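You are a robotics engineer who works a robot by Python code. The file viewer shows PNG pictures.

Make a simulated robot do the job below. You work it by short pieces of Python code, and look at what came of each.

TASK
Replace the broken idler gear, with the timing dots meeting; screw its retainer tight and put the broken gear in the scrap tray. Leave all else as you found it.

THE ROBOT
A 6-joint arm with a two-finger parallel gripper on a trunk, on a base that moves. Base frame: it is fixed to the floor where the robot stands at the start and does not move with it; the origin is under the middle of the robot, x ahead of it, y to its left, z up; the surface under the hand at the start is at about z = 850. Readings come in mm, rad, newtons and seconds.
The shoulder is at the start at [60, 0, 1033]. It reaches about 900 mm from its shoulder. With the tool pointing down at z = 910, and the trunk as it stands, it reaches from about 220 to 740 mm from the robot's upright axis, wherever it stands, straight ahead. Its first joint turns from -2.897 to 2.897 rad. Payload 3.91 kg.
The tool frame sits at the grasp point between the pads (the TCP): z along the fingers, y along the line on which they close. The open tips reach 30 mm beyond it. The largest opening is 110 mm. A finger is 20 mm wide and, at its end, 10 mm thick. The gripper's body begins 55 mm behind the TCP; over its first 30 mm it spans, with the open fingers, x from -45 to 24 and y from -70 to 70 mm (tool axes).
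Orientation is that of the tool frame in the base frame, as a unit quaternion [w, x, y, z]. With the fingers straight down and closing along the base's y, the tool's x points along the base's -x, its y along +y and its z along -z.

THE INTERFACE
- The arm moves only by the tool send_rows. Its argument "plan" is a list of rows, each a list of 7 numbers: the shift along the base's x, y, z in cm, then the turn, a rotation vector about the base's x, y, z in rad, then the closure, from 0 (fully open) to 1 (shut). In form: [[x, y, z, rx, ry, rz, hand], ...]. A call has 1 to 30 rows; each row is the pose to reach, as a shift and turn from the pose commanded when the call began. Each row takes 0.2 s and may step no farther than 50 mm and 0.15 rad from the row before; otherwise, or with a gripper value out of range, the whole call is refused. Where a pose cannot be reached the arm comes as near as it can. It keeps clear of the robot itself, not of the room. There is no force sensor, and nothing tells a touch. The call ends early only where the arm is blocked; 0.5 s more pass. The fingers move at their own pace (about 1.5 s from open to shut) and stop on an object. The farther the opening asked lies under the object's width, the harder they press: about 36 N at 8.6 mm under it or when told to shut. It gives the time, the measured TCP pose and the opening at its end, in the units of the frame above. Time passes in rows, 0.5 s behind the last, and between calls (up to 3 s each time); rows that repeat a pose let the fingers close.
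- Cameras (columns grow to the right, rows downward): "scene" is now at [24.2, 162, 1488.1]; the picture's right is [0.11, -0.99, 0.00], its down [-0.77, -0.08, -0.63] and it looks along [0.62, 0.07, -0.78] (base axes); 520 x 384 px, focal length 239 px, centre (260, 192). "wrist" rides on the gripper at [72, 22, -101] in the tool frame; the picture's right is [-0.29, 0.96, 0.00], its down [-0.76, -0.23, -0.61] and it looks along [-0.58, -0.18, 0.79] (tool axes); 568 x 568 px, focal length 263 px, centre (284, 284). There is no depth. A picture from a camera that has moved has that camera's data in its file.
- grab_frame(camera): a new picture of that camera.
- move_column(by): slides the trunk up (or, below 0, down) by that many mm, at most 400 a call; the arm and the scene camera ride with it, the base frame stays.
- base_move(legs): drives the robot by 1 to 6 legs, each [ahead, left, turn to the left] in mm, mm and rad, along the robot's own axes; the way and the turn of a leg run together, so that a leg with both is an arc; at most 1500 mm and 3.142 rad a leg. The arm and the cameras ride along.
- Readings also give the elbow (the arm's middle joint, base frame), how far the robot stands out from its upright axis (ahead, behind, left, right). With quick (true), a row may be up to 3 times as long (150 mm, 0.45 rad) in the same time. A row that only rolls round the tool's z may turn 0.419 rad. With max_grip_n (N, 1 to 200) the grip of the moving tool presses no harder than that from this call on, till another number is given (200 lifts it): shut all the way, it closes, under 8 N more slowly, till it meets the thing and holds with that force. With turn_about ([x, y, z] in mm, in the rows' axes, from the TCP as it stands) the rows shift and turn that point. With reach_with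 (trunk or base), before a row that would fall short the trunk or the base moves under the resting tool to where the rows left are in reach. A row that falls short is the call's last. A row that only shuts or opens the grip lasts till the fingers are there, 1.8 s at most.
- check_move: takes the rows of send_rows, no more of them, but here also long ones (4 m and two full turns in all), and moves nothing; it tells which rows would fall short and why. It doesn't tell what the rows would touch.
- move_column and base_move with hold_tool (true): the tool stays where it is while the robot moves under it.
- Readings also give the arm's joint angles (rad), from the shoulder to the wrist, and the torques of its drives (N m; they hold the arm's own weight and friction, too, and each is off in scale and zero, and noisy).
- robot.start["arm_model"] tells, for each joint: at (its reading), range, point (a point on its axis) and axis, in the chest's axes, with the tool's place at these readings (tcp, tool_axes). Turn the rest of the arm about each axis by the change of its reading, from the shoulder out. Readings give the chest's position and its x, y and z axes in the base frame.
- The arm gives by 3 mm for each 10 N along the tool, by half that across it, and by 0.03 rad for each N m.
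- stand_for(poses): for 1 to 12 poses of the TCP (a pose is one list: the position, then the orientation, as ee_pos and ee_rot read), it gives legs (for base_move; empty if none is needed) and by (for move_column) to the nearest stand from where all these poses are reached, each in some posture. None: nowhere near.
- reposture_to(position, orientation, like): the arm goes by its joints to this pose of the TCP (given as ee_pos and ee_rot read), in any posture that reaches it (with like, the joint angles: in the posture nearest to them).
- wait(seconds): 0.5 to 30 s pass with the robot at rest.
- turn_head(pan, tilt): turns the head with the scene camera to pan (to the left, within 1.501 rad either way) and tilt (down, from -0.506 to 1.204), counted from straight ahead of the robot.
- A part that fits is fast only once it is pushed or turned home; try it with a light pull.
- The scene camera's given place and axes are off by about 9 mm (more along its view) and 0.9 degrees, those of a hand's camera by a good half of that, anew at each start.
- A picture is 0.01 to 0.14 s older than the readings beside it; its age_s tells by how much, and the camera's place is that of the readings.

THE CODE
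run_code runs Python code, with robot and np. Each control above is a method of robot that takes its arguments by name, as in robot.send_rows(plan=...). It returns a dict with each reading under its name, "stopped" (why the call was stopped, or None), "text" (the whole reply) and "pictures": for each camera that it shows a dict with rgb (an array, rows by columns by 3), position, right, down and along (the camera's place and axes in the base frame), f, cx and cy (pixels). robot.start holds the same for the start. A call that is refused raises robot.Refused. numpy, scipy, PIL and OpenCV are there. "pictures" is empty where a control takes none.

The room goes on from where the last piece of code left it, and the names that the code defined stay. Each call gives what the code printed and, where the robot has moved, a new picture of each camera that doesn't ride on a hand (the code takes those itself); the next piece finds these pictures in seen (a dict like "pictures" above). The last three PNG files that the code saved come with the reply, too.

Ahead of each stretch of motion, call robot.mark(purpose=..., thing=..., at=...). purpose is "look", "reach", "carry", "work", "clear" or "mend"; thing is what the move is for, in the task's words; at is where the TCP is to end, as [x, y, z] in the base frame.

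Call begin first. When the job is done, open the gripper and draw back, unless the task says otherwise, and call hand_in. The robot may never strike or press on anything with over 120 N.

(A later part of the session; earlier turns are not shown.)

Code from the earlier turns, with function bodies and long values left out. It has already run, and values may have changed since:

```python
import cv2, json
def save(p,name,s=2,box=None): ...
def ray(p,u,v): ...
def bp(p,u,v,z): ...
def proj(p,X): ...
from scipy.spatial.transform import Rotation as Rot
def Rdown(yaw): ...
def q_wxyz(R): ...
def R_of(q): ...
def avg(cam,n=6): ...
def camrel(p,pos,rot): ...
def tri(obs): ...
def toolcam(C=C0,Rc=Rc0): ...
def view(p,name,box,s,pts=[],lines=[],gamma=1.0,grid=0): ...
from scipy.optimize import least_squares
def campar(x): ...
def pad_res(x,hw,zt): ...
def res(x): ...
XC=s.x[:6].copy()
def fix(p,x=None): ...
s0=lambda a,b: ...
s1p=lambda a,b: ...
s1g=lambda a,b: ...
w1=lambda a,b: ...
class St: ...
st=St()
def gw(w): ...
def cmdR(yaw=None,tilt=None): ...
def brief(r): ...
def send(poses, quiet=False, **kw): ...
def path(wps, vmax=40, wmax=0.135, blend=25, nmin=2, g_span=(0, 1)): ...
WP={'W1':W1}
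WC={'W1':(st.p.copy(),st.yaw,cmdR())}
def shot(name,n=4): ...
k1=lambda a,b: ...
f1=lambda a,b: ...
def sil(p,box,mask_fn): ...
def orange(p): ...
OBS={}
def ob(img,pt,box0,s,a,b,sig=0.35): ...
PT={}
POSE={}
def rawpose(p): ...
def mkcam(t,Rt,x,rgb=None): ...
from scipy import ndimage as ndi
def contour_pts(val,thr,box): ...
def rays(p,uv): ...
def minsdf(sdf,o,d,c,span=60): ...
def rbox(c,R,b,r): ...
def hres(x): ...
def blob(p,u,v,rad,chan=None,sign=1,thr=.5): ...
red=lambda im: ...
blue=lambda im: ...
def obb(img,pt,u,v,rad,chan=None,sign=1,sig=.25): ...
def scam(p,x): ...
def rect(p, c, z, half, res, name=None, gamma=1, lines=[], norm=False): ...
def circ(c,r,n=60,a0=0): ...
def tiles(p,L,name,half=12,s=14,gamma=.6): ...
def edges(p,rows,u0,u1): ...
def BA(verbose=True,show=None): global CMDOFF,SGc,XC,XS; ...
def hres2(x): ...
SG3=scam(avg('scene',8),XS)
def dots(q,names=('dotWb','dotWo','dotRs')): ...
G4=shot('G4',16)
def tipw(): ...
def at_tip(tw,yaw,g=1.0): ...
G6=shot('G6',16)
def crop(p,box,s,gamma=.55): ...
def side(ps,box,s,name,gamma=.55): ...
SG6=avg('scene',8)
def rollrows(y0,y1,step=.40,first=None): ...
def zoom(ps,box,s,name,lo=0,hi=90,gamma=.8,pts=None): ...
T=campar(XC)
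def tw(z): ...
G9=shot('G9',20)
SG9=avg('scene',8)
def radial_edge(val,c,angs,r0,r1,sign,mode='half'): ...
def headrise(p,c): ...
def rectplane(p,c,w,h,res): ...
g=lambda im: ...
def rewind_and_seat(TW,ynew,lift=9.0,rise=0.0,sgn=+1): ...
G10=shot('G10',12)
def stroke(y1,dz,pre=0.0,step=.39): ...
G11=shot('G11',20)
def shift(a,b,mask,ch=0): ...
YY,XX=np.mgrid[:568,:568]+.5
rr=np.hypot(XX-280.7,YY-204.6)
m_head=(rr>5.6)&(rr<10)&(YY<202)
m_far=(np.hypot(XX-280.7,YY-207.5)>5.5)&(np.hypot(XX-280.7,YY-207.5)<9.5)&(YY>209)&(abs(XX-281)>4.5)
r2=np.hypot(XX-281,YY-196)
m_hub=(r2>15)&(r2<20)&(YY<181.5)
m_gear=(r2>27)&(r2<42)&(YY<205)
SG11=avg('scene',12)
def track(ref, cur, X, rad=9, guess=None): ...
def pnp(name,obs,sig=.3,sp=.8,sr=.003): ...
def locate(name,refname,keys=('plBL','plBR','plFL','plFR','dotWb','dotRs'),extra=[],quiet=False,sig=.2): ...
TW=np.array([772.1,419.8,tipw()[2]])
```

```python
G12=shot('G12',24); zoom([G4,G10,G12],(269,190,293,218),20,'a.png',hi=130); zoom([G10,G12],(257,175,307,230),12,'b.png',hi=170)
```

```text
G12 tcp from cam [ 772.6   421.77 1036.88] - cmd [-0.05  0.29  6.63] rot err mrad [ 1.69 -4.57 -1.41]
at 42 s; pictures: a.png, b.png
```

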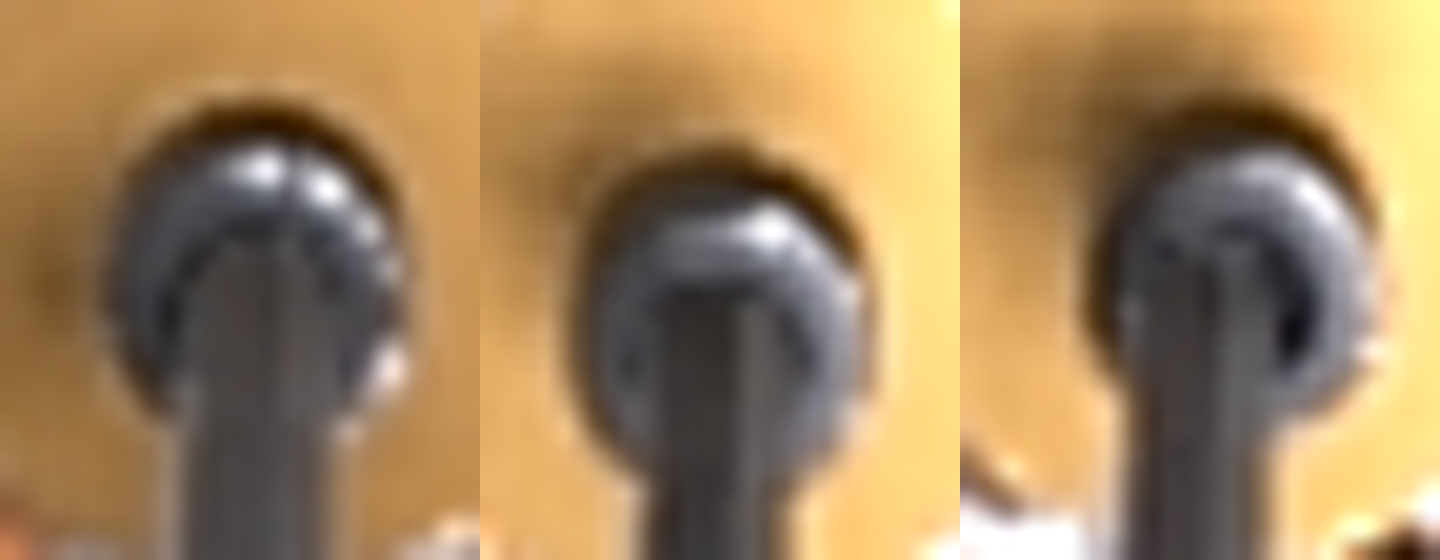

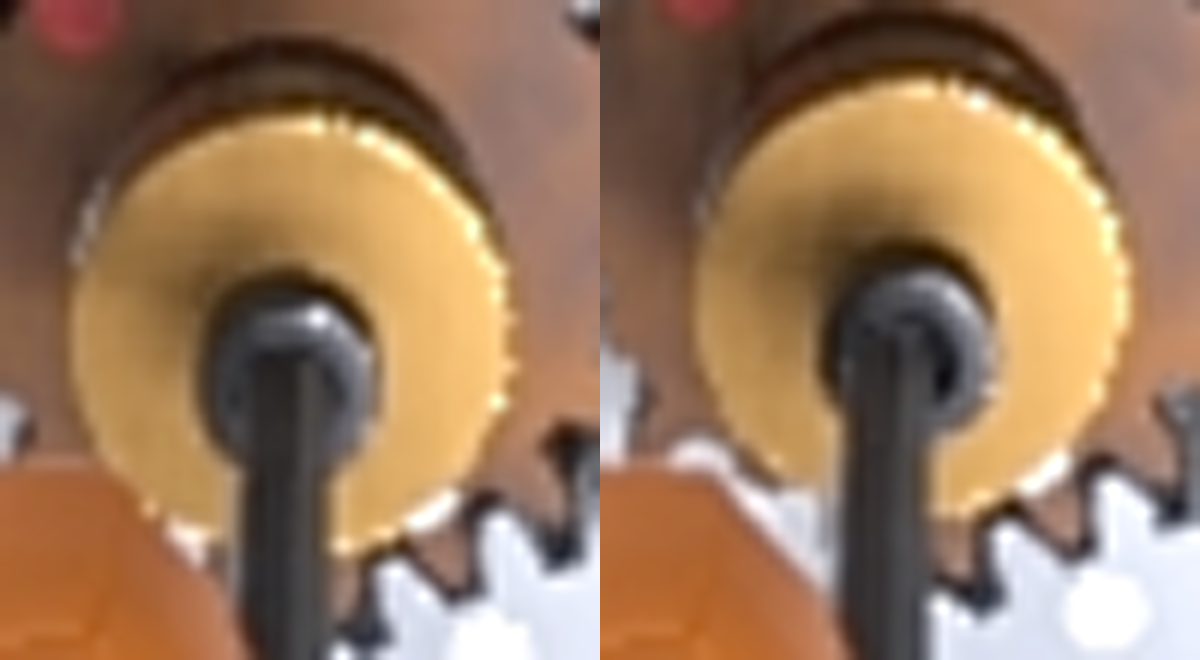

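```python
TIP=bp(T,281.05,205.2,118.7); print(TIP)
d=cmdR().apply([-0.29*1.3+.15,.96*1.3,0]); print(d)
p0=st.p.copy(); y0=st.yaw
robot.mark(purpose='work',thing='hex key into the retainer screw',at=[773,421,1031])
r=send([(p0+[0,0,5.0],y0,1),(p0+d+[0,0,5.0],y0-.05,1),(p0+d+[0,0,2.5],y0-.08,1),(p0+d+[0,0,.3],y0,1),(p0+d+[0,0,.2],y0+.1,1)])
G13=shot('G13',10); locate('G13','G8'); zoom([G10,G12,G13],(269,190,293,218),20,'a.png',hi=130); print(tipw())
```

```text
[ -1.54   0.04 118.7 ]
[ 1.04 -0.72  0.  ]
t 43.2 stopped None pos [773.1, 421.2, 1031.3] cmd [ 773.7   420.77 1030.45] yaw -1.896 w 17.4
  q [-0.524, 0.375, 0.0, 1.552, 0.002, 1.208, 2.126] tau [0.43, -13.21, 0.05, -5.4, 0.12, 0.22, 0.03] chest z 1032.4
G13 tcp from cam [ 774.72  421.22 1032.35] - cmd [1.02 0.45 1.89] rot err mrad [ 3.14 -6.07  0.37]
G13 n 4 maxres 0.07 tcp [ 773.8   421.3  1031.73] -cmd [0.1  0.53 1.27] rot [ 1.44 -4.69  0.38]
[773.24 419.29 911.75]
at 43 s; pictures: scene, a.png
```

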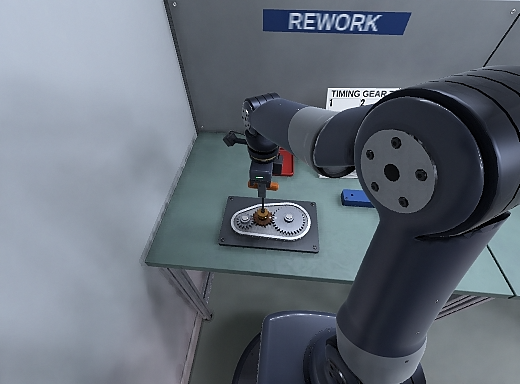

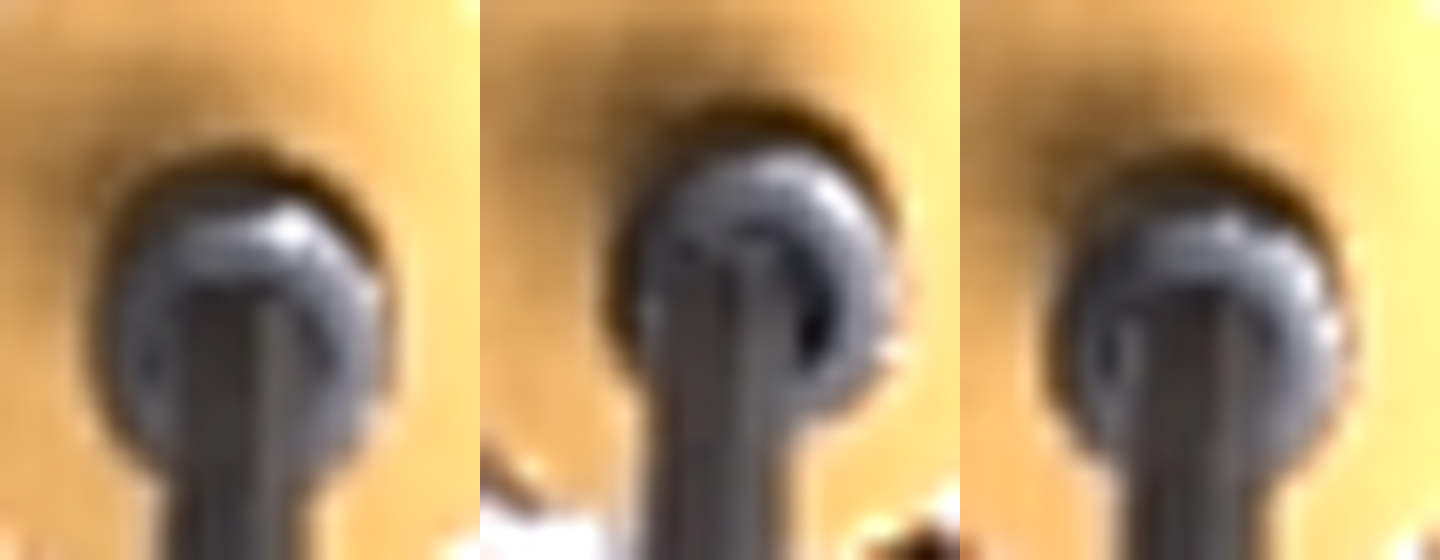

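```python
robot.mark(purpose='work',thing='unscrew the retainer screw',at=[774,420,1032])
TW=np.array([772.7,419.6,tipw()[2]])
r=send(stroke(3.14,.8,0)); G14=shot('G14',12); locate('G14','G6')
zoom([G11,G14],(257,178,307,230),12,'a.png',hi=160)
```

```text
t 46.5 stopped None pos [774.9, 420.1, 1032.1] cmd [ 774.24  419.64 1031.25] yaw 3.14 w 17.4
  q [-0.515, 0.38, 0.0, 1.543, 0.009, 1.216, -2.925] tau [0.96, -11.89, 0.39, -4.98, 0.06, 0.33, 0.07] chest z 1032.4
G14 tcp from cam [ 775.08  418.39 1033.72] - cmd [ 0.83 -1.25  2.47] rot err mrad [ 7.73 -0.64  5.62]
G14 n 6 maxres 0.25 tcp [ 775.34  418.49 1032.5 ] -cmd [ 1.1  -1.15  1.25] rot [ 4.41 -0.9   6.08]
at 46 s; pictures: scene, a.png
```

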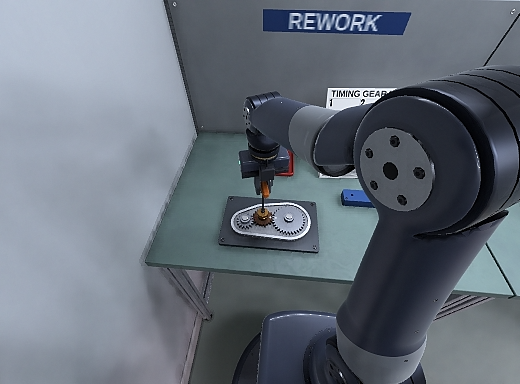

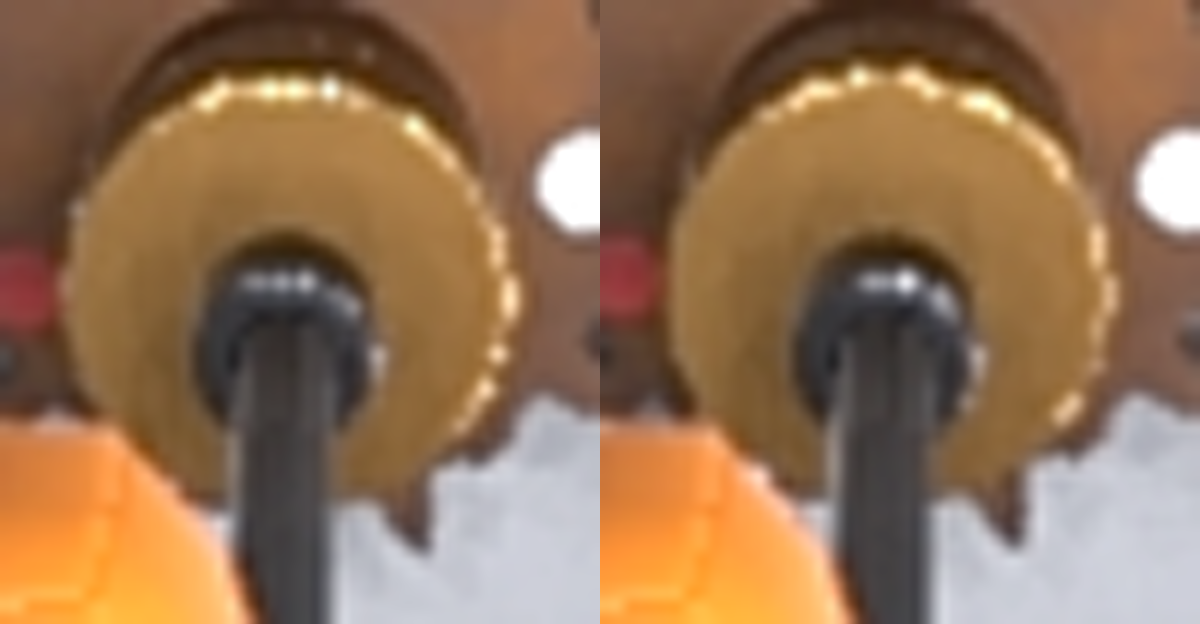

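```python
def rewind(ynew,lift=8.5,sgn=+1,hover=None):
    y0=st.yaw; W_=np.r_[TW[:2],tipw()[2]]
    P=[at_tip(W_+[0,0,4],y0-sgn*.03),at_tip(W_+[0,0,lift],y0-sgn*.08)]
    P+=[at_tip(W_+[0,0,lift+.3],y) for y in rollrows(y0-sgn*.08,ynew)]
    return P
def hovercheck(name,ref,ztop):
    q=shot(name,16); q=locate(name,ref); gap=q['tcp'][2]-ztop
    c=proj(T,[TIP[0],TIP[1],118.7+gap]); h=headrise(q,(c[0],c[1]-1.0)); h=headrise(q,(h[0],h[1]+8.8))
    E=edges(q,range(211,216),274,289); ut=np.median(E[:,1:].mean(1))+.3
    sk=bp(T,h[0]+.25,h[1]+9.45,118.7+gap); tp=bp(T,ut,205.2,118.7)
    print('gap',round(gap,2),'sock px',np.array([h[0]+.25,h[1]+9.45]),'tip u',round(ut,2),'delta tool',sk-tp)
    zoom([q],(269,188,293,218),24,'a.png',hi=130,pts=[[(h[0]+.25,h[1]+9.45),(ut,205.2)]])
    return (sk-tp)*[1,1,0],tp,gap
r=send(rewind(3.14-5.336)); dl,tp,gap=hovercheck('G15','G7',1036.2+.8)
```

```text
t 50.2 stopped None pos [772.6, 420.1, 1039.1] cmd [ 773.57  420.87 1040.05] yaw -2.196 w 17.4
  q [-0.522, 0.37, 0.0, 1.534, -0.002, 1.241, 2.426] tau [-0.27, -14.61, 0.6, -6.27, 0.21, 0.08, 0.08] chest z 1032.4
G15 tcp from cam [ 774.41  419.67 1039.72] - cmd [ 0.84 -1.21 -0.34] rot err mrad [-2.18  2.    2.07]
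G15 n 5 maxres 2.94 tcp [ 773.55  419.76 1039.55] -cmd [-0.02 -1.12 -0.51] rot [-0.52 -1.54  0.31]
gap 2.55 sock px [280.4  202.21] tip u 280.99 delta tool [ 1.7  -0.02  2.55]
at 50 s; pictures: scene, a.png
```

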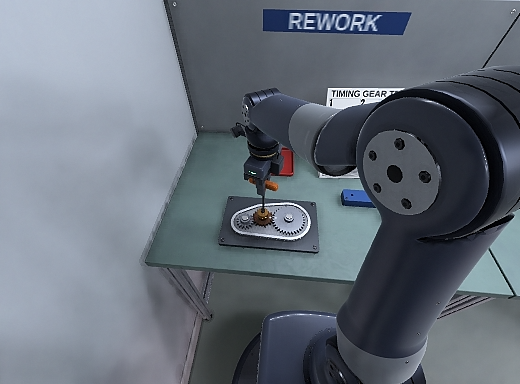

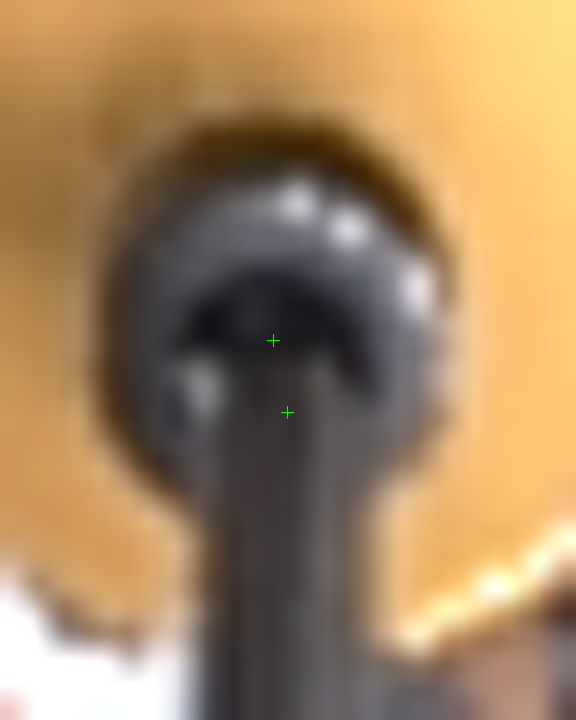

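```python
def seat(dl,zcmd,sgn=+1):
    W_=tipw()+cmdR().apply(dl); y0=st.yaw; zt=zcmd-118.7
    f=lambda z:np.r_[W_[:2],z]
    return [at_tip(f(W_[2]-1.2),y0),at_tip(f(zt+3.5),y0),at_tip(f(zt+.8),y0+sgn*.03),at_tip(f(zt),y0+sgn*.10),at_tip(f(zt),y0+sgn*.2)]
r=send(seat([1.3,-.1,0],1031.3)); G16=shot('G16',10); locate('G16','G8',keys=('plBL','plBR','plFL','dotWb','dotRs')); zoom([G10,G13,G16],(269,190,293,218),20,'a.png',hi=130); print(tipw())
```

```text
t 51.6 stopped None pos [773.4, 421.6, 1032.3] cmd [ 773.98  422.13 1031.3 ] yaw -1.996 w 17.4
  q [-0.524, 0.379, 0.0, 1.545, 0.0, 1.215, 2.227] tau [-0.02, -12.26, 0.08, -5.21, 0.41, -0.08, 0.03] chest z 1032.5
G16 tcp from cam [ 775.22  421.24 1032.85] - cmd [ 1.24 -0.89  1.55] rot err mrad [ 2.55 -2.23  3.05]
G16 n 4 maxres 0.11 tcp [ 774.39  421.35 1032.45] -cmd [ 0.41 -0.79  1.15] rot [-0.32 -1.65  2.78]
[773.38 420.71 912.6 ]
at 52 s; pictures: scene, a.png
```

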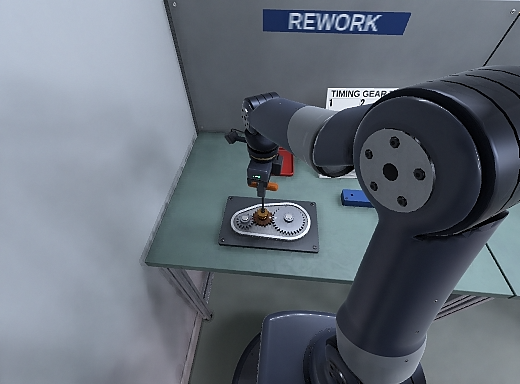

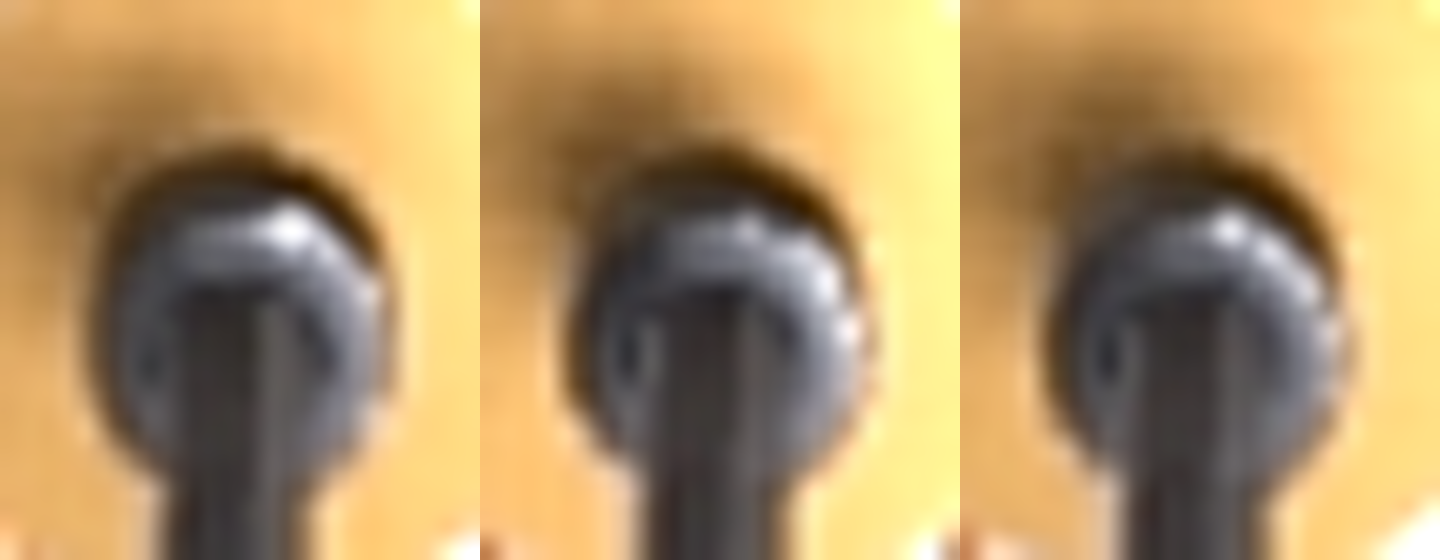

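```python
TW=np.array([772.8,420.2,tipw()[2]])
r=send(stroke(3.14,.2,0)); G17=shot('G17',12); locate('G17','G6')
zoom([G14,G17],(257,178,307,230),12,'a.png',hi=160)
```

```text
t 54.9 stopped None pos [774.4, 419.6, 1033.3] cmd [ 774.34  420.24 1031.5 ] yaw 3.14 w 17.4
  q [-0.52, 0.377, 0.0, 1.546, 0.002, 1.215, -2.915] tau [0.1, -12.28, 0.22, -4.6, 0.12, 0.12, -0.03] chest z 1032.4
G17 tcp from cam [ 774.53  419.37 1032.64] - cmd [ 0.19 -0.87  1.14] rot err mrad [ 1.89 -5.66  3.31]
G17 n 6 maxres 0.52 tcp [ 774.47  419.   1033.15] -cmd [ 0.13 -1.24  1.65] rot [-0.48 -5.14  2.15]
at 55 s; pictures: scene, a.png
```

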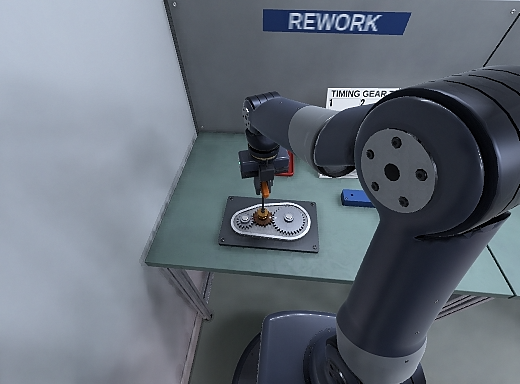

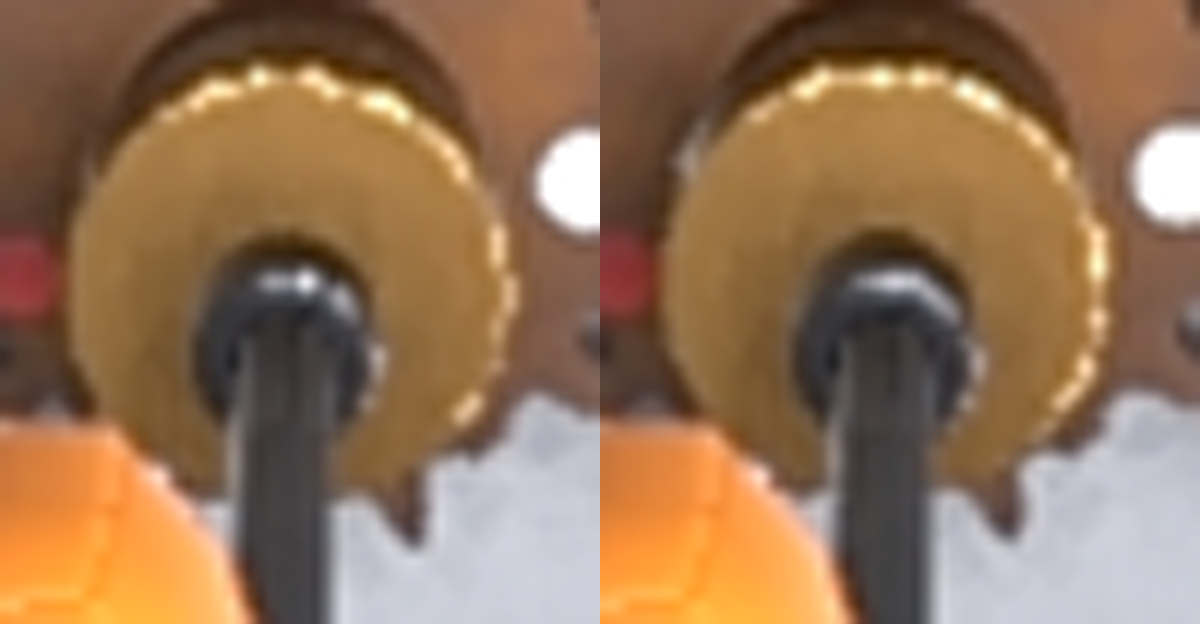

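```python
def dense(ref,name,mask,zmap,x0=None,ch=1):
    A=ndi.gaussian_filter(ref['rgb'][...,ch].astype(float),1.0); B=ndi.spline_filter(ndi.gaussian_filter(WP[name]['rgb'][...,ch].astype(float),1.0))
    gm=np.hypot(*np.gradient(A)); m=mask&(gm>2.5); yy,xx=np.nonzero(m)
    o,d=rays(ref,np.stack([xx+.5,yy+.5],-1)); X=o+d*((zmap[yy,xx]-o[2])/d[:,2])[:,None]
    c=POSE[name]; mk=lambda x:mkcam(c['tcp']+x[:3],cv2.Rodrigues(x[3:6]*1e-3)[0]@c['Rt'],XC,WP[name]['rgb'])
    def f(x):
        uv=proj(mk(x),X); return ndi.map_coordinates(B,[uv[:,1]-.5,uv[:,0]-.5],order=3,prefilter=False)*(1+x[6]*.01)+x[7]-A[yy,xx]
    s=least_squares(f,np.zeros(8),loss='soft_l1',f_scale=2,diff_step=None,x_scale=1.0); return mk(s.x),np.median(abs(s.fun)),len(yy)
ref=POSE['G11']
poly=np.array([[118,72],[498,52],[435,265],[178,272]]); M=np.zeros((568,568),np.uint8); cv2.fillPoly(M,[poly],1); M=M>0
M&=~((XX>228)&(XX<332)&(YY>208)); M&=np.hypot(XX-281,YY-202)>24
hs=np.zeros((568,568),np.uint8); cv2.fillPoly(hs,[np.array([[180,205],[195,168],[258,125],[378,98],[425,115],[444,160],[425,220],[370,254],[220,254],[190,235]])],1)
zmap=np.where(hs>0,882.,860.)
Hm=np.zeros((568,568),np.uint8); cv2.fillPoly(Hm,[np.array([[238,228],[246,218],[266,216],[276,232],[286,262],[262,275],[243,250]])],1)
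for n in('G6','G9','G11','G14','G17'):
    q,e,k=dense(ref,n,M,zmap); print(n,q['tcp'],(Rot.from_matrix(q['Rt'])*WC[n][2].inv()).as_rotvec()*1000,round(e,2),k,'handle',shift(G11,WP[n],Hm>0),'head',shift(G11,WP[n],m_head),'far',shift(G11,WP[n],m_far),'gear',shift(G11,WP[n],m_gear))
SG17=avg('scene',12)
for nm,p in(('11',SG11),('17',SG17)): print(nm,p['rgb'][208:217,262:264,0].mean(1).round(0),p['rgb'][208:217,261,0],p['rgb'][208:217,264,0])
side([SG3,SG9,SG11,SG17],(254,203,272,223),19,'c.png',.8)
```

```text
G6 [ 774.43  419.15 1029.61] [-0.11 -8.08 -1.54] 1.18 19503 handle [-0.03 -0.02] head [ 0.23 -0.04] far [ 0.11 -0.18] gear [0.02 0.38]
G9 [ 774.91  418.69 1030.59] [ 1.92 -4.97  2.79] 1.09 19503 handle [ 0.02 -0.1 ] head [0.01 0.12] far [-0.16 -0.22] gear [-0.13  0.22]
G11 [ 774.34  418.46 1031.67] [ 3.92 -9.31  5.8 ] 0.0 19503 handle [0. 0.] head [0. 0.] far [0. 0.] gear [0. 0.]
G14 [ 775.15  418.34 1032.61] [ 5.19 -2.1   5.42] 1.5 19503 handle [ 0.05 -0.28] head [-0.05  0.02] far [-0.11 -0.16] gear [ 0.12 -0.31]
G17 [ 774.41  418.63 1033.38] [ 1.31 -5.99  1.19] 1.45 19503 handle [ 0.05 -0.17] head [-0.1  -0.09] far [-0.19 -0.24] gear [-0.3  -0.79]
11 [ 22.  21.  30.  90.  14. 100. 128. 137. 106.] [107  32  48  23  14 134 119 134  68] [121  32  51  33  87 125 102 112 125]
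17 [ 22.  20.  33.  45.  18. 100. 110. 119. 100.] [ 79  38  58  13  74 131 119 133  64] [ 76  25 103  39  74  96 115 129  58]
at 55 s; pictures: c.png
```

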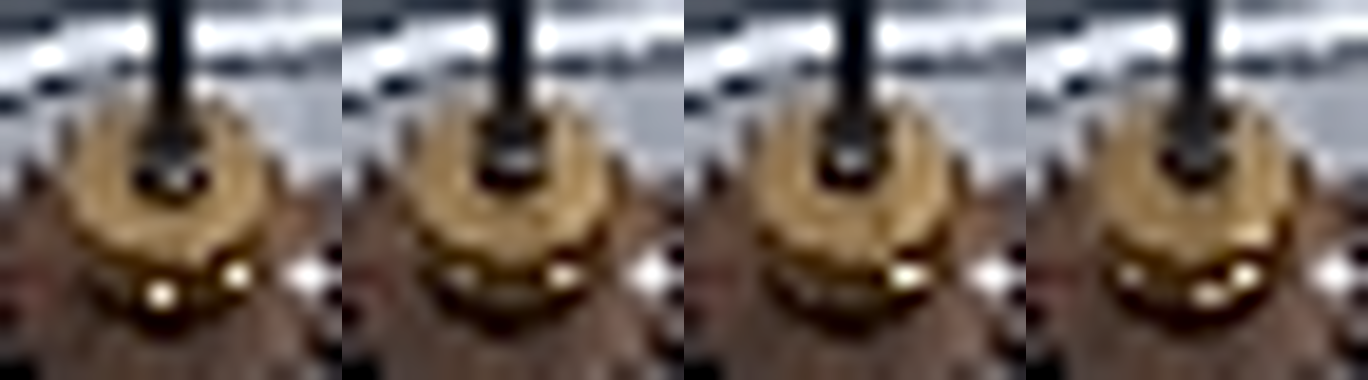

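```python
TW=np.array([772.9,420.4,tipw()[2]])
r=send(rewind(3.14-5.336,lift=9)); dl,tp,gap=hovercheck('G18','G7',1036.2+1.7)
```

```text
t 58.7 stopped None pos [772.1, 422.1, 1040.6] cmd [ 773.77  421.67 1040.8 ] yaw -2.196 w 17.4
  q [-0.522, 0.368, 0.0, 1.531, 0.003, 1.244, 2.421] tau [0.08, -14.22, 0.37, -6.23, 0.15, 0.04, 0.01] chest z 1032.4
G18 tcp from cam [ 773.91  421.13 1041.14] - cmd [ 0.14 -0.54  0.34] rot err mrad [3.19 1.4  5.05]
G18 n 5 maxres 2.27 tcp [ 773.55  421.   1040.85] -cmd [-0.22 -0.67  0.05] rot [2.49 2.66 4.25]
gap 2.95 sock px [282.42 203.19] tip u 281.02 delta tool [0.27 1.3  2.95]
at 59 s; pictures: scene, a.png
```

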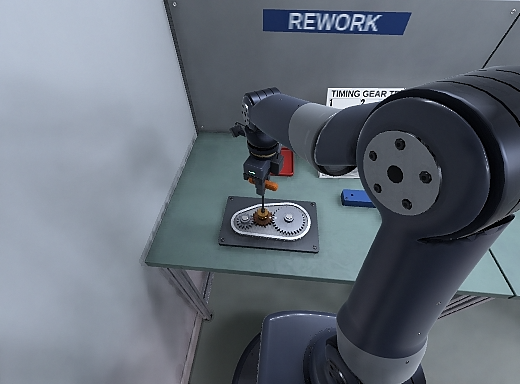

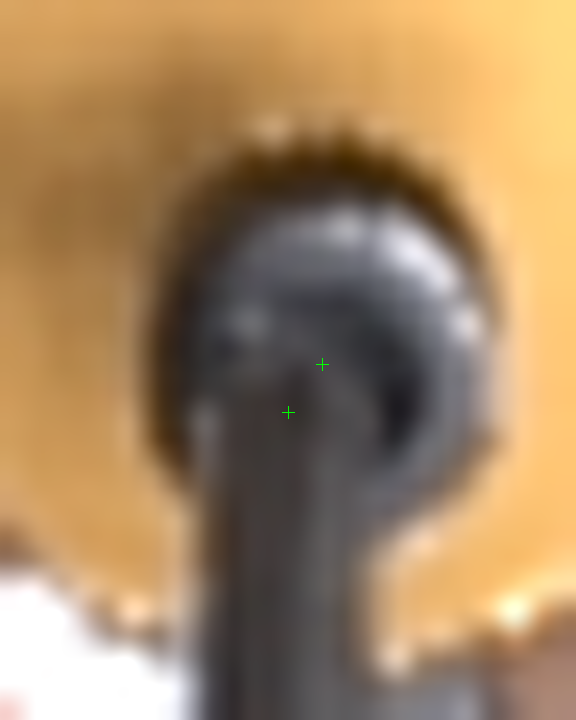

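```python
r=send(seat([0.0,1.2,0],1032.1)); G19=shot('G19',10); locate('G19','G8',keys=('plBL','plBR','plFL','dotWb','dotRs')); zoom([G16,G19],(257,178,307,230),12,'a.png',hi=160); print(tipw())
```

```text
t 60.0 stopped None pos [774.5, 421.7, 1033.3] cmd [ 774.47  421.12 1032.1 ] yaw -1.996 w 17.4
  q [-0.52, 0.379, 0.0, 1.543, 0.003, 1.218, 2.229] tau [-0.3, -13.61, 0.06, -5.73, 0.05, -0.07, 0.04] chest z 1032.4
G19 tcp from cam [ 775.78  420.97 1033.02] - cmd [ 1.31 -0.15  0.92] rot err mrad [ 3.76 -1.33 -3.14]
G19 n 4 maxres 0.12 tcp [ 774.85  420.8  1033.13] -cmd [ 0.38 -0.32  1.03] rot [ 1.34 -0.38 -2.26]
[773.87 419.7  913.4 ]
at 60 s; pictures: scene, a.png
```

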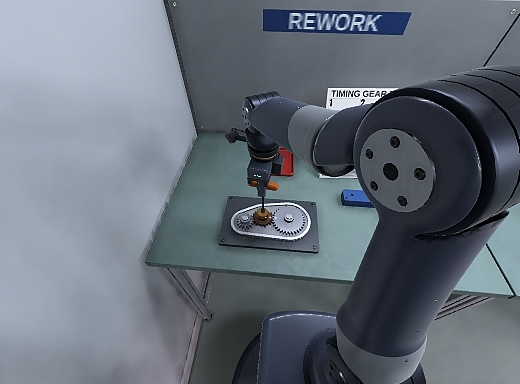

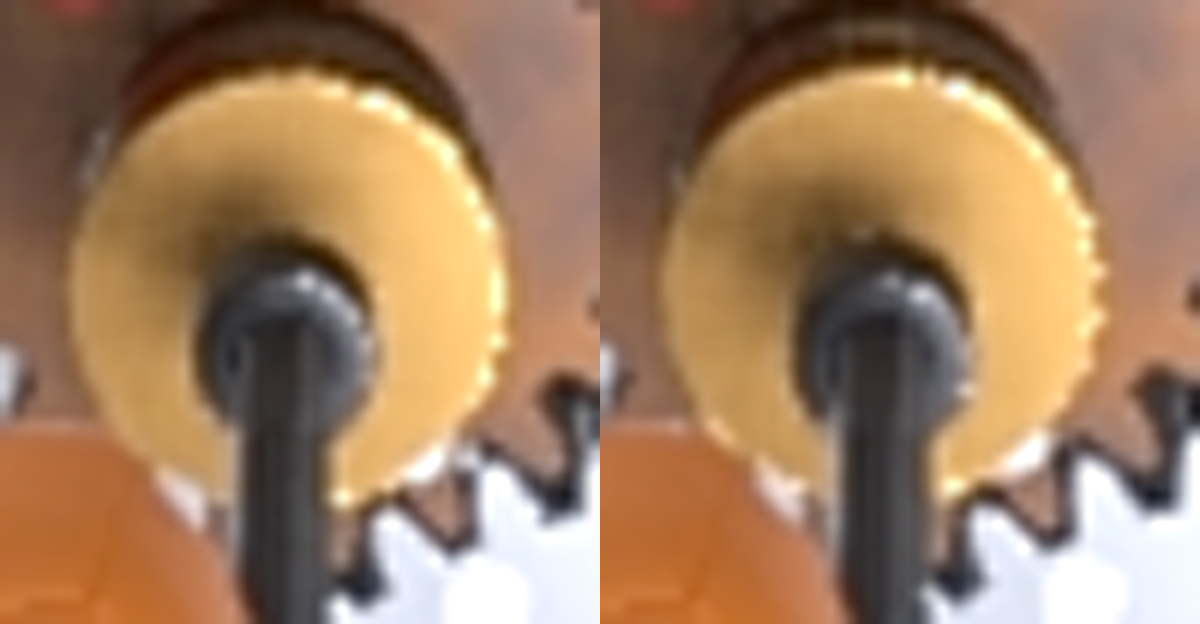

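```python
TW=np.array([773.0,420.0,tipw()[2]])
r=send(stroke(3.14,.0,0)); G20=shot('G20',12); locate('G20','G6')
n='G20'; q,e,k=dense(ref,n,M,zmap); print(n,q['tcp'],(Rot.from_matrix(q['Rt'])*WC[n][2].inv()).as_rotvec()*1000,round(e,2),k,'handle',shift(G11,WP[n],Hm>0),'head',shift(G11,WP[n],m_head),'far',shift(G11,WP[n],m_far),'gear',shift(G11,WP[n],m_gear))
zoom([G17,G20],(257,178,307,230),12,'a.png',hi=160)
```

```text
t 63.4 stopped None pos [773.7, 419.1, 1033.5] cmd [ 774.54  420.04 1032.1 ] yaw 3.14 w 17.4
  q [-0.518, 0.377, 0.0, 1.546, 0.002, 1.213, -2.92] tau [0.35, -11.52, 0.27, -5.42, 0.0, 0.31, 0.04] chest z 1032.4
G20 tcp from cam [ 773.79  419.14 1032.82] - cmd [-0.75 -0.9   0.72] rot err mrad [ 1.72 -5.9   6.34]
G20 n 6 maxres 0.2 tcp [ 774.57  418.51 1033.31] -cmd [ 0.03 -1.53  1.21] rot [ 0.54 -7.12  5.82]
G20 [ 774.59  418.31 1033.4 ] [ 1.37 -6.78  6.09] 1.45 19503 handle [ 0.03 -0.25] head [-0.29  0.21] far [-0.16  0.01] gear [-0.51 -0.29]
at 63 s; pictures: scene, a.png
```

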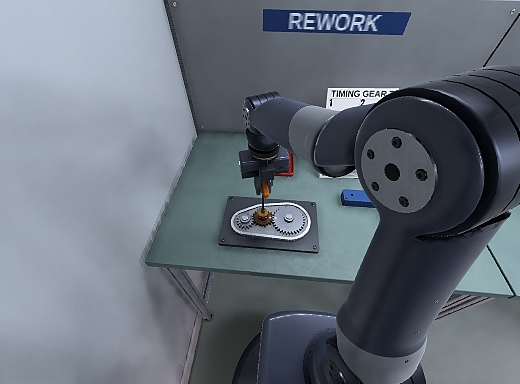

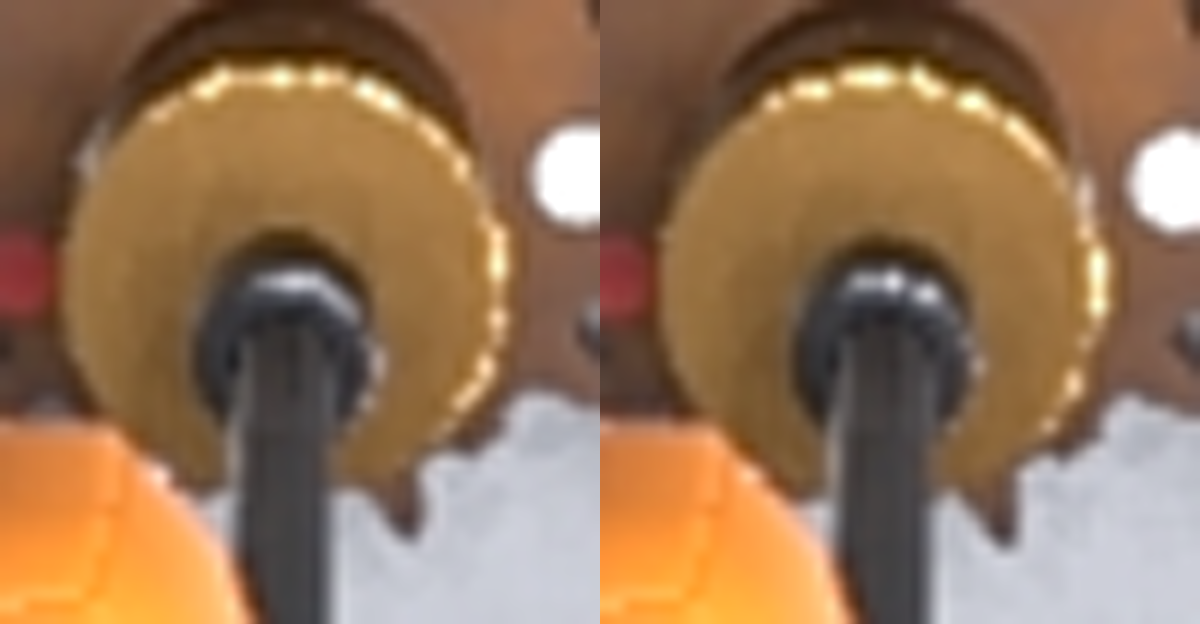

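```python
robot.mark(purpose='carry',thing='hex key back to its holder',at=[807,114,970])
W_=tipw(); y0=st.yaw
P=[at_tip(W_+[0,0,1.5],y0-.07),at_tip(W_+[0,0,6],y0-.09),at_tip(W_+[0,0,16],y0-.09)]
sv=(st.p.copy(),st.yaw); st.p,st.yaw=P[-1][0],P[-1][1]
e=at_tip([806.7,113.2,882.5],1.19)
P+=path([([790,260,1050],2.05,1),(e[0]+[0,0,22],1.25,1),e],blend=40,vmax=36,wmax=.14)
st.p,st.yaw=sv; print(len(P))
r=send(P); H1=shot('H1',12); save(H1,'a.png',2); zoom([H1],(262,180,302,230),16,'b.png',hi=200)
```

```text
18
t 67.9 stopped None pos [804.1, 112.4, 1000.4] cmd [ 806.16  111.75 1001.2 ] yaw 1.19 w 17.4
  q [0.168, 0.592, 0.0, 1.335, -0.002, 1.216, -1.651] tau [-0.14, -18.3, 0.41, -6.22, 0.19, 0.04, 0.06] chest z 1033.0
H1 tcp from cam [ 805.61  111.71 1001.66] - cmd [-0.55 -0.05  0.46] rot err mrad [-3.86  2.53  4.53]
at 68 s; pictures: scene, a.png, b.png
```

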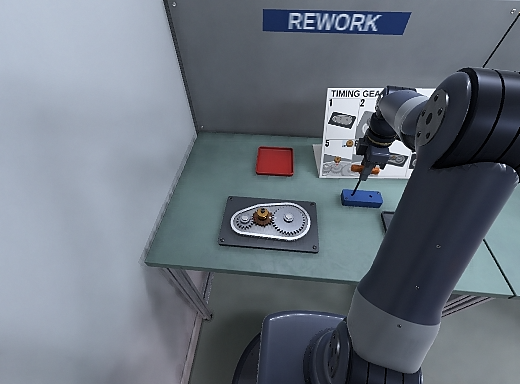

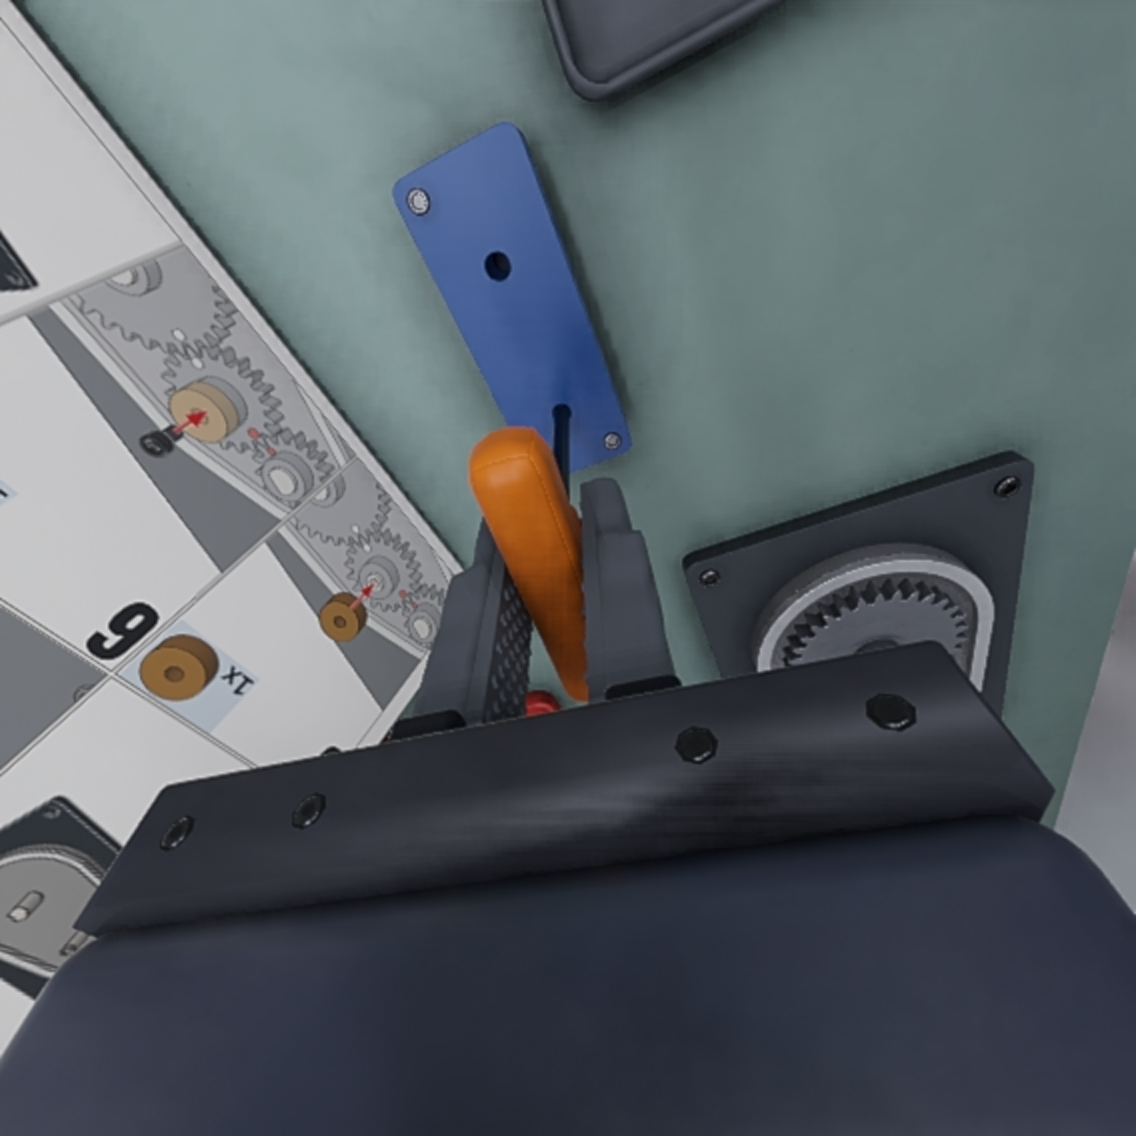

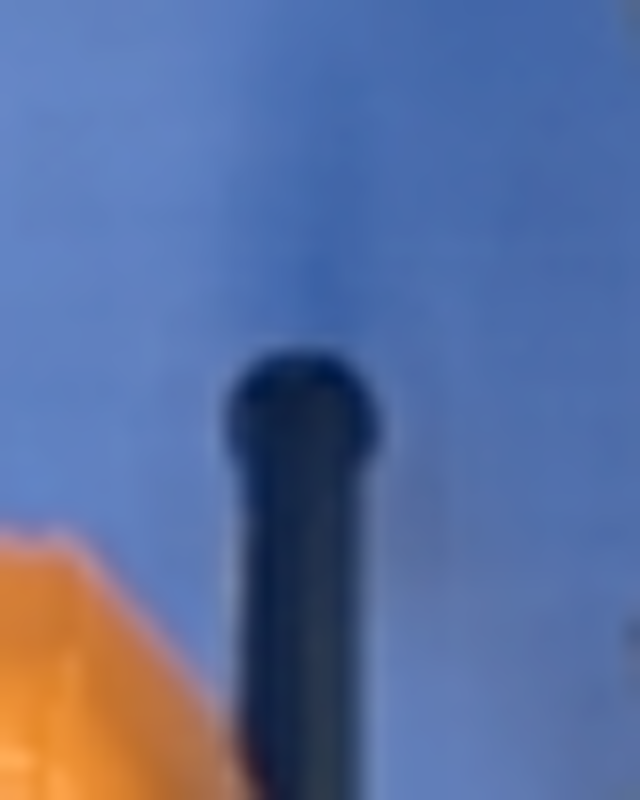

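```python
obb('H1','hole',248.7,133,10,blue,-1); ob('H1','keyhole',(262,180),16,304,424,.35)
L=[(209.5,100.7),(306.3,220.4),(355,289),(503.5,243.3)]; tiles(H1,L,'a.png')
for k,uv in zip(('scrB','scrA','plBR','plFR'),L): OBS[('H1',k)]=uv+(.4,)
BA(show=['H1','keyhole','hole','sock','dotWb','plBR','scrA','scrB'])
h1=POSE['H1']; T=campar(XC); print('hole in tool',h1['Rt'].T@(PT['keyhole']-h1['tcp']),'tip',bp(T,281.0,205.2,118.7))
```

```text
H1 hole [248.91 133.17  13.52] from 248.7 133
cost 49.8 n 135 mount [4.45 3.94 3.45] [-3.19  2.91 -4.34] cmdoff [ 0.8   0.08 -0.08] 0.2 scene [-5.56  6.13  3.33] [ 0.96 -8.03  2.45]
  H1 tcp-cmd [-0.61 -0.58  0.03] rot [-3.07  3.18  2.27] maxres 0.35
  dotWb [763.09 381.62 882.59] sd [0.52 0.43 1.22] scene res [0.03 0.06]
  hole [791.1   56.66 878.47] sd [0.36 0.37 0.94] scene res [ 0.17 -0.09]
  keyhole [807.29 114.19 878.47] sd [0.36 0.37 0.93] scene res [ 0.11 -0.11]
  plBR [805.48 247.58 861.83] sd [0.36 0.38 0.9 ] scene res [-0.39 -0.  ]
  scrA [797.26 137.44 879.1 ] sd [0.34 0.34 0.91] scene res [0.15 0.01]
  scrB [798.79  25.6  879.02] sd [0.39 0.42 0.92] scene res [-0.24 -0.19]
  sock [773.41 419.14 913.64] sd [0.56 0.44 1.36] scene res [0.01 0.13]
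hole in tool [ -3.94  -0.73 122.74] tip [ -1.38   0.18 118.7 ]
at 68 s; pictures: a.png
```

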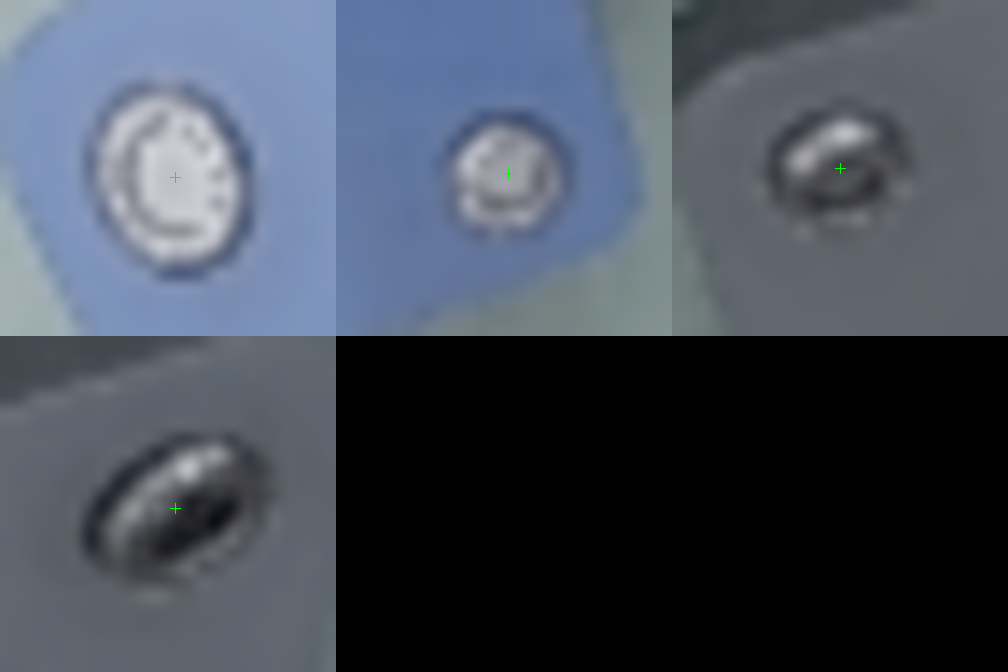

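```python
TIP=np.array([-1.4,.18,118.7])
d=cmdR().apply([-2.8,-1.0,0]); p0=st.p+d; print(d)
r=send([(p0+[0,0,-1],st.yaw,1),(p0+[0,0,-4.5],st.yaw,1),(p0+[0,0,-9.5],st.yaw,1)]); H2=shot('H2',6); zoom([H2],(262,185,302,230),14,'b.png',hi=200)
```

```text
[1.97 2.23 0.  ]
t 68.8 stopped None pos [806.5, 113.6, 989.3] cmd [808.13 113.98 991.7 ] yaw 1.19 w 17.4
  q [0.161, 0.604, 0.0, 1.349, -0.005, 1.189, -1.644] tau [0.86, -18.15, 0.32, -6.29, 0.31, 0.04, 0.02] chest z 1033.0
H2 tcp from cam [806.52 112.92 991.22] - cmd [-1.61 -1.06 -0.48] rot err mrad [-4.64  4.6   4.33]
at 69 s; pictures: scene, b.png
```

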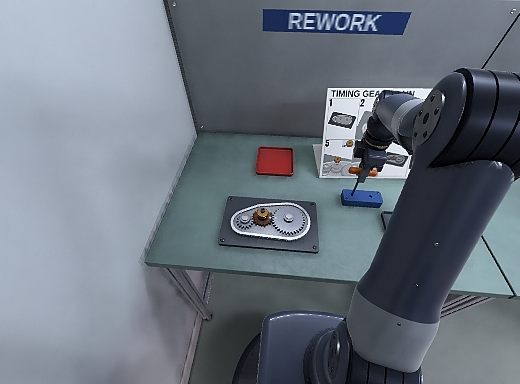

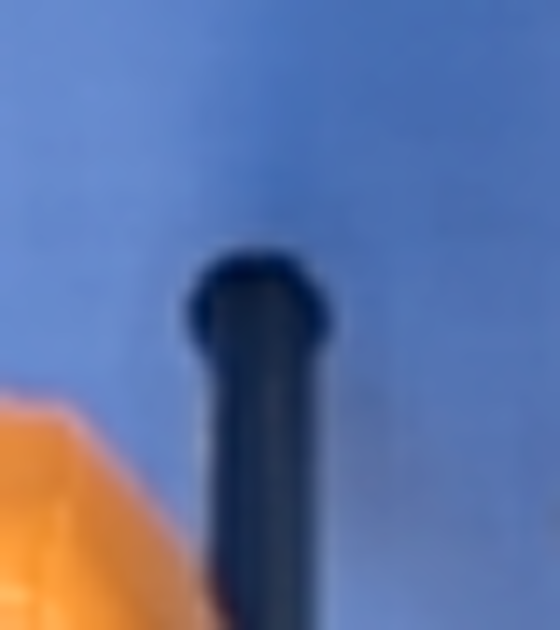

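```python
p0=st.p+[.3,.3,0]; y=st.yaw
f=lambda z:np.r_[p0[:2],z]
r=send([(f(982),y,1),(f(973),y,1),(f(970),y,1),(f(970),y,gw(46))])
H3=shot('H3',4)
robot.mark(purpose='reach',thing='retainer with its screw',at=[773,419,928])
P=path([(f(1030),y,gw(46)),([785,300,1022],1.26,gw(48)),([773,416,972],1.29,gw(48))],blend=35)
r=send(P); R1=shot('R1',12); save(R1,'a.png',2); zoom([H2,H3],(225,185,330,300),6,'b.png',hi=200)
```

```text
t 70.1 stopped None pos [807.1, 114.1, 970.1] cmd [808.43 114.28 970.  ] yaw 1.19 w 46.1
  q [0.161, 0.637, 0.0, 1.365, -0.003, 1.143, -1.644] tau [0.26, -18.25, 0.3, -6.06, 0.15, 0.04, 0.07] chest z 1033.0
H3 tcp from cam [808.13 112.14 969.86] - cmd [-0.3  -2.15 -0.14] rot err mrad [-2.38  6.6   4.1 ]
t 73.4 stopped None pos [772.6, 416.5, 970.6] cmd [773. 416. 972.] yaw 1.29 w 47.3
  q [-0.513, 0.459, 0.0, 1.642, 0.0, 1.037, -1.066] tau [0.56, -15.08, 0.02, -5.87, 0.19, 0.12, 0.01] chest z 1032.9
R1 tcp from cam [773.47 414.99 971.56] - cmd [ 0.47 -1.01 -0.44] rot err mrad [-1.7  -1.71 -1.99]
at 73 s; pictures: scene, a.png, b.png
```

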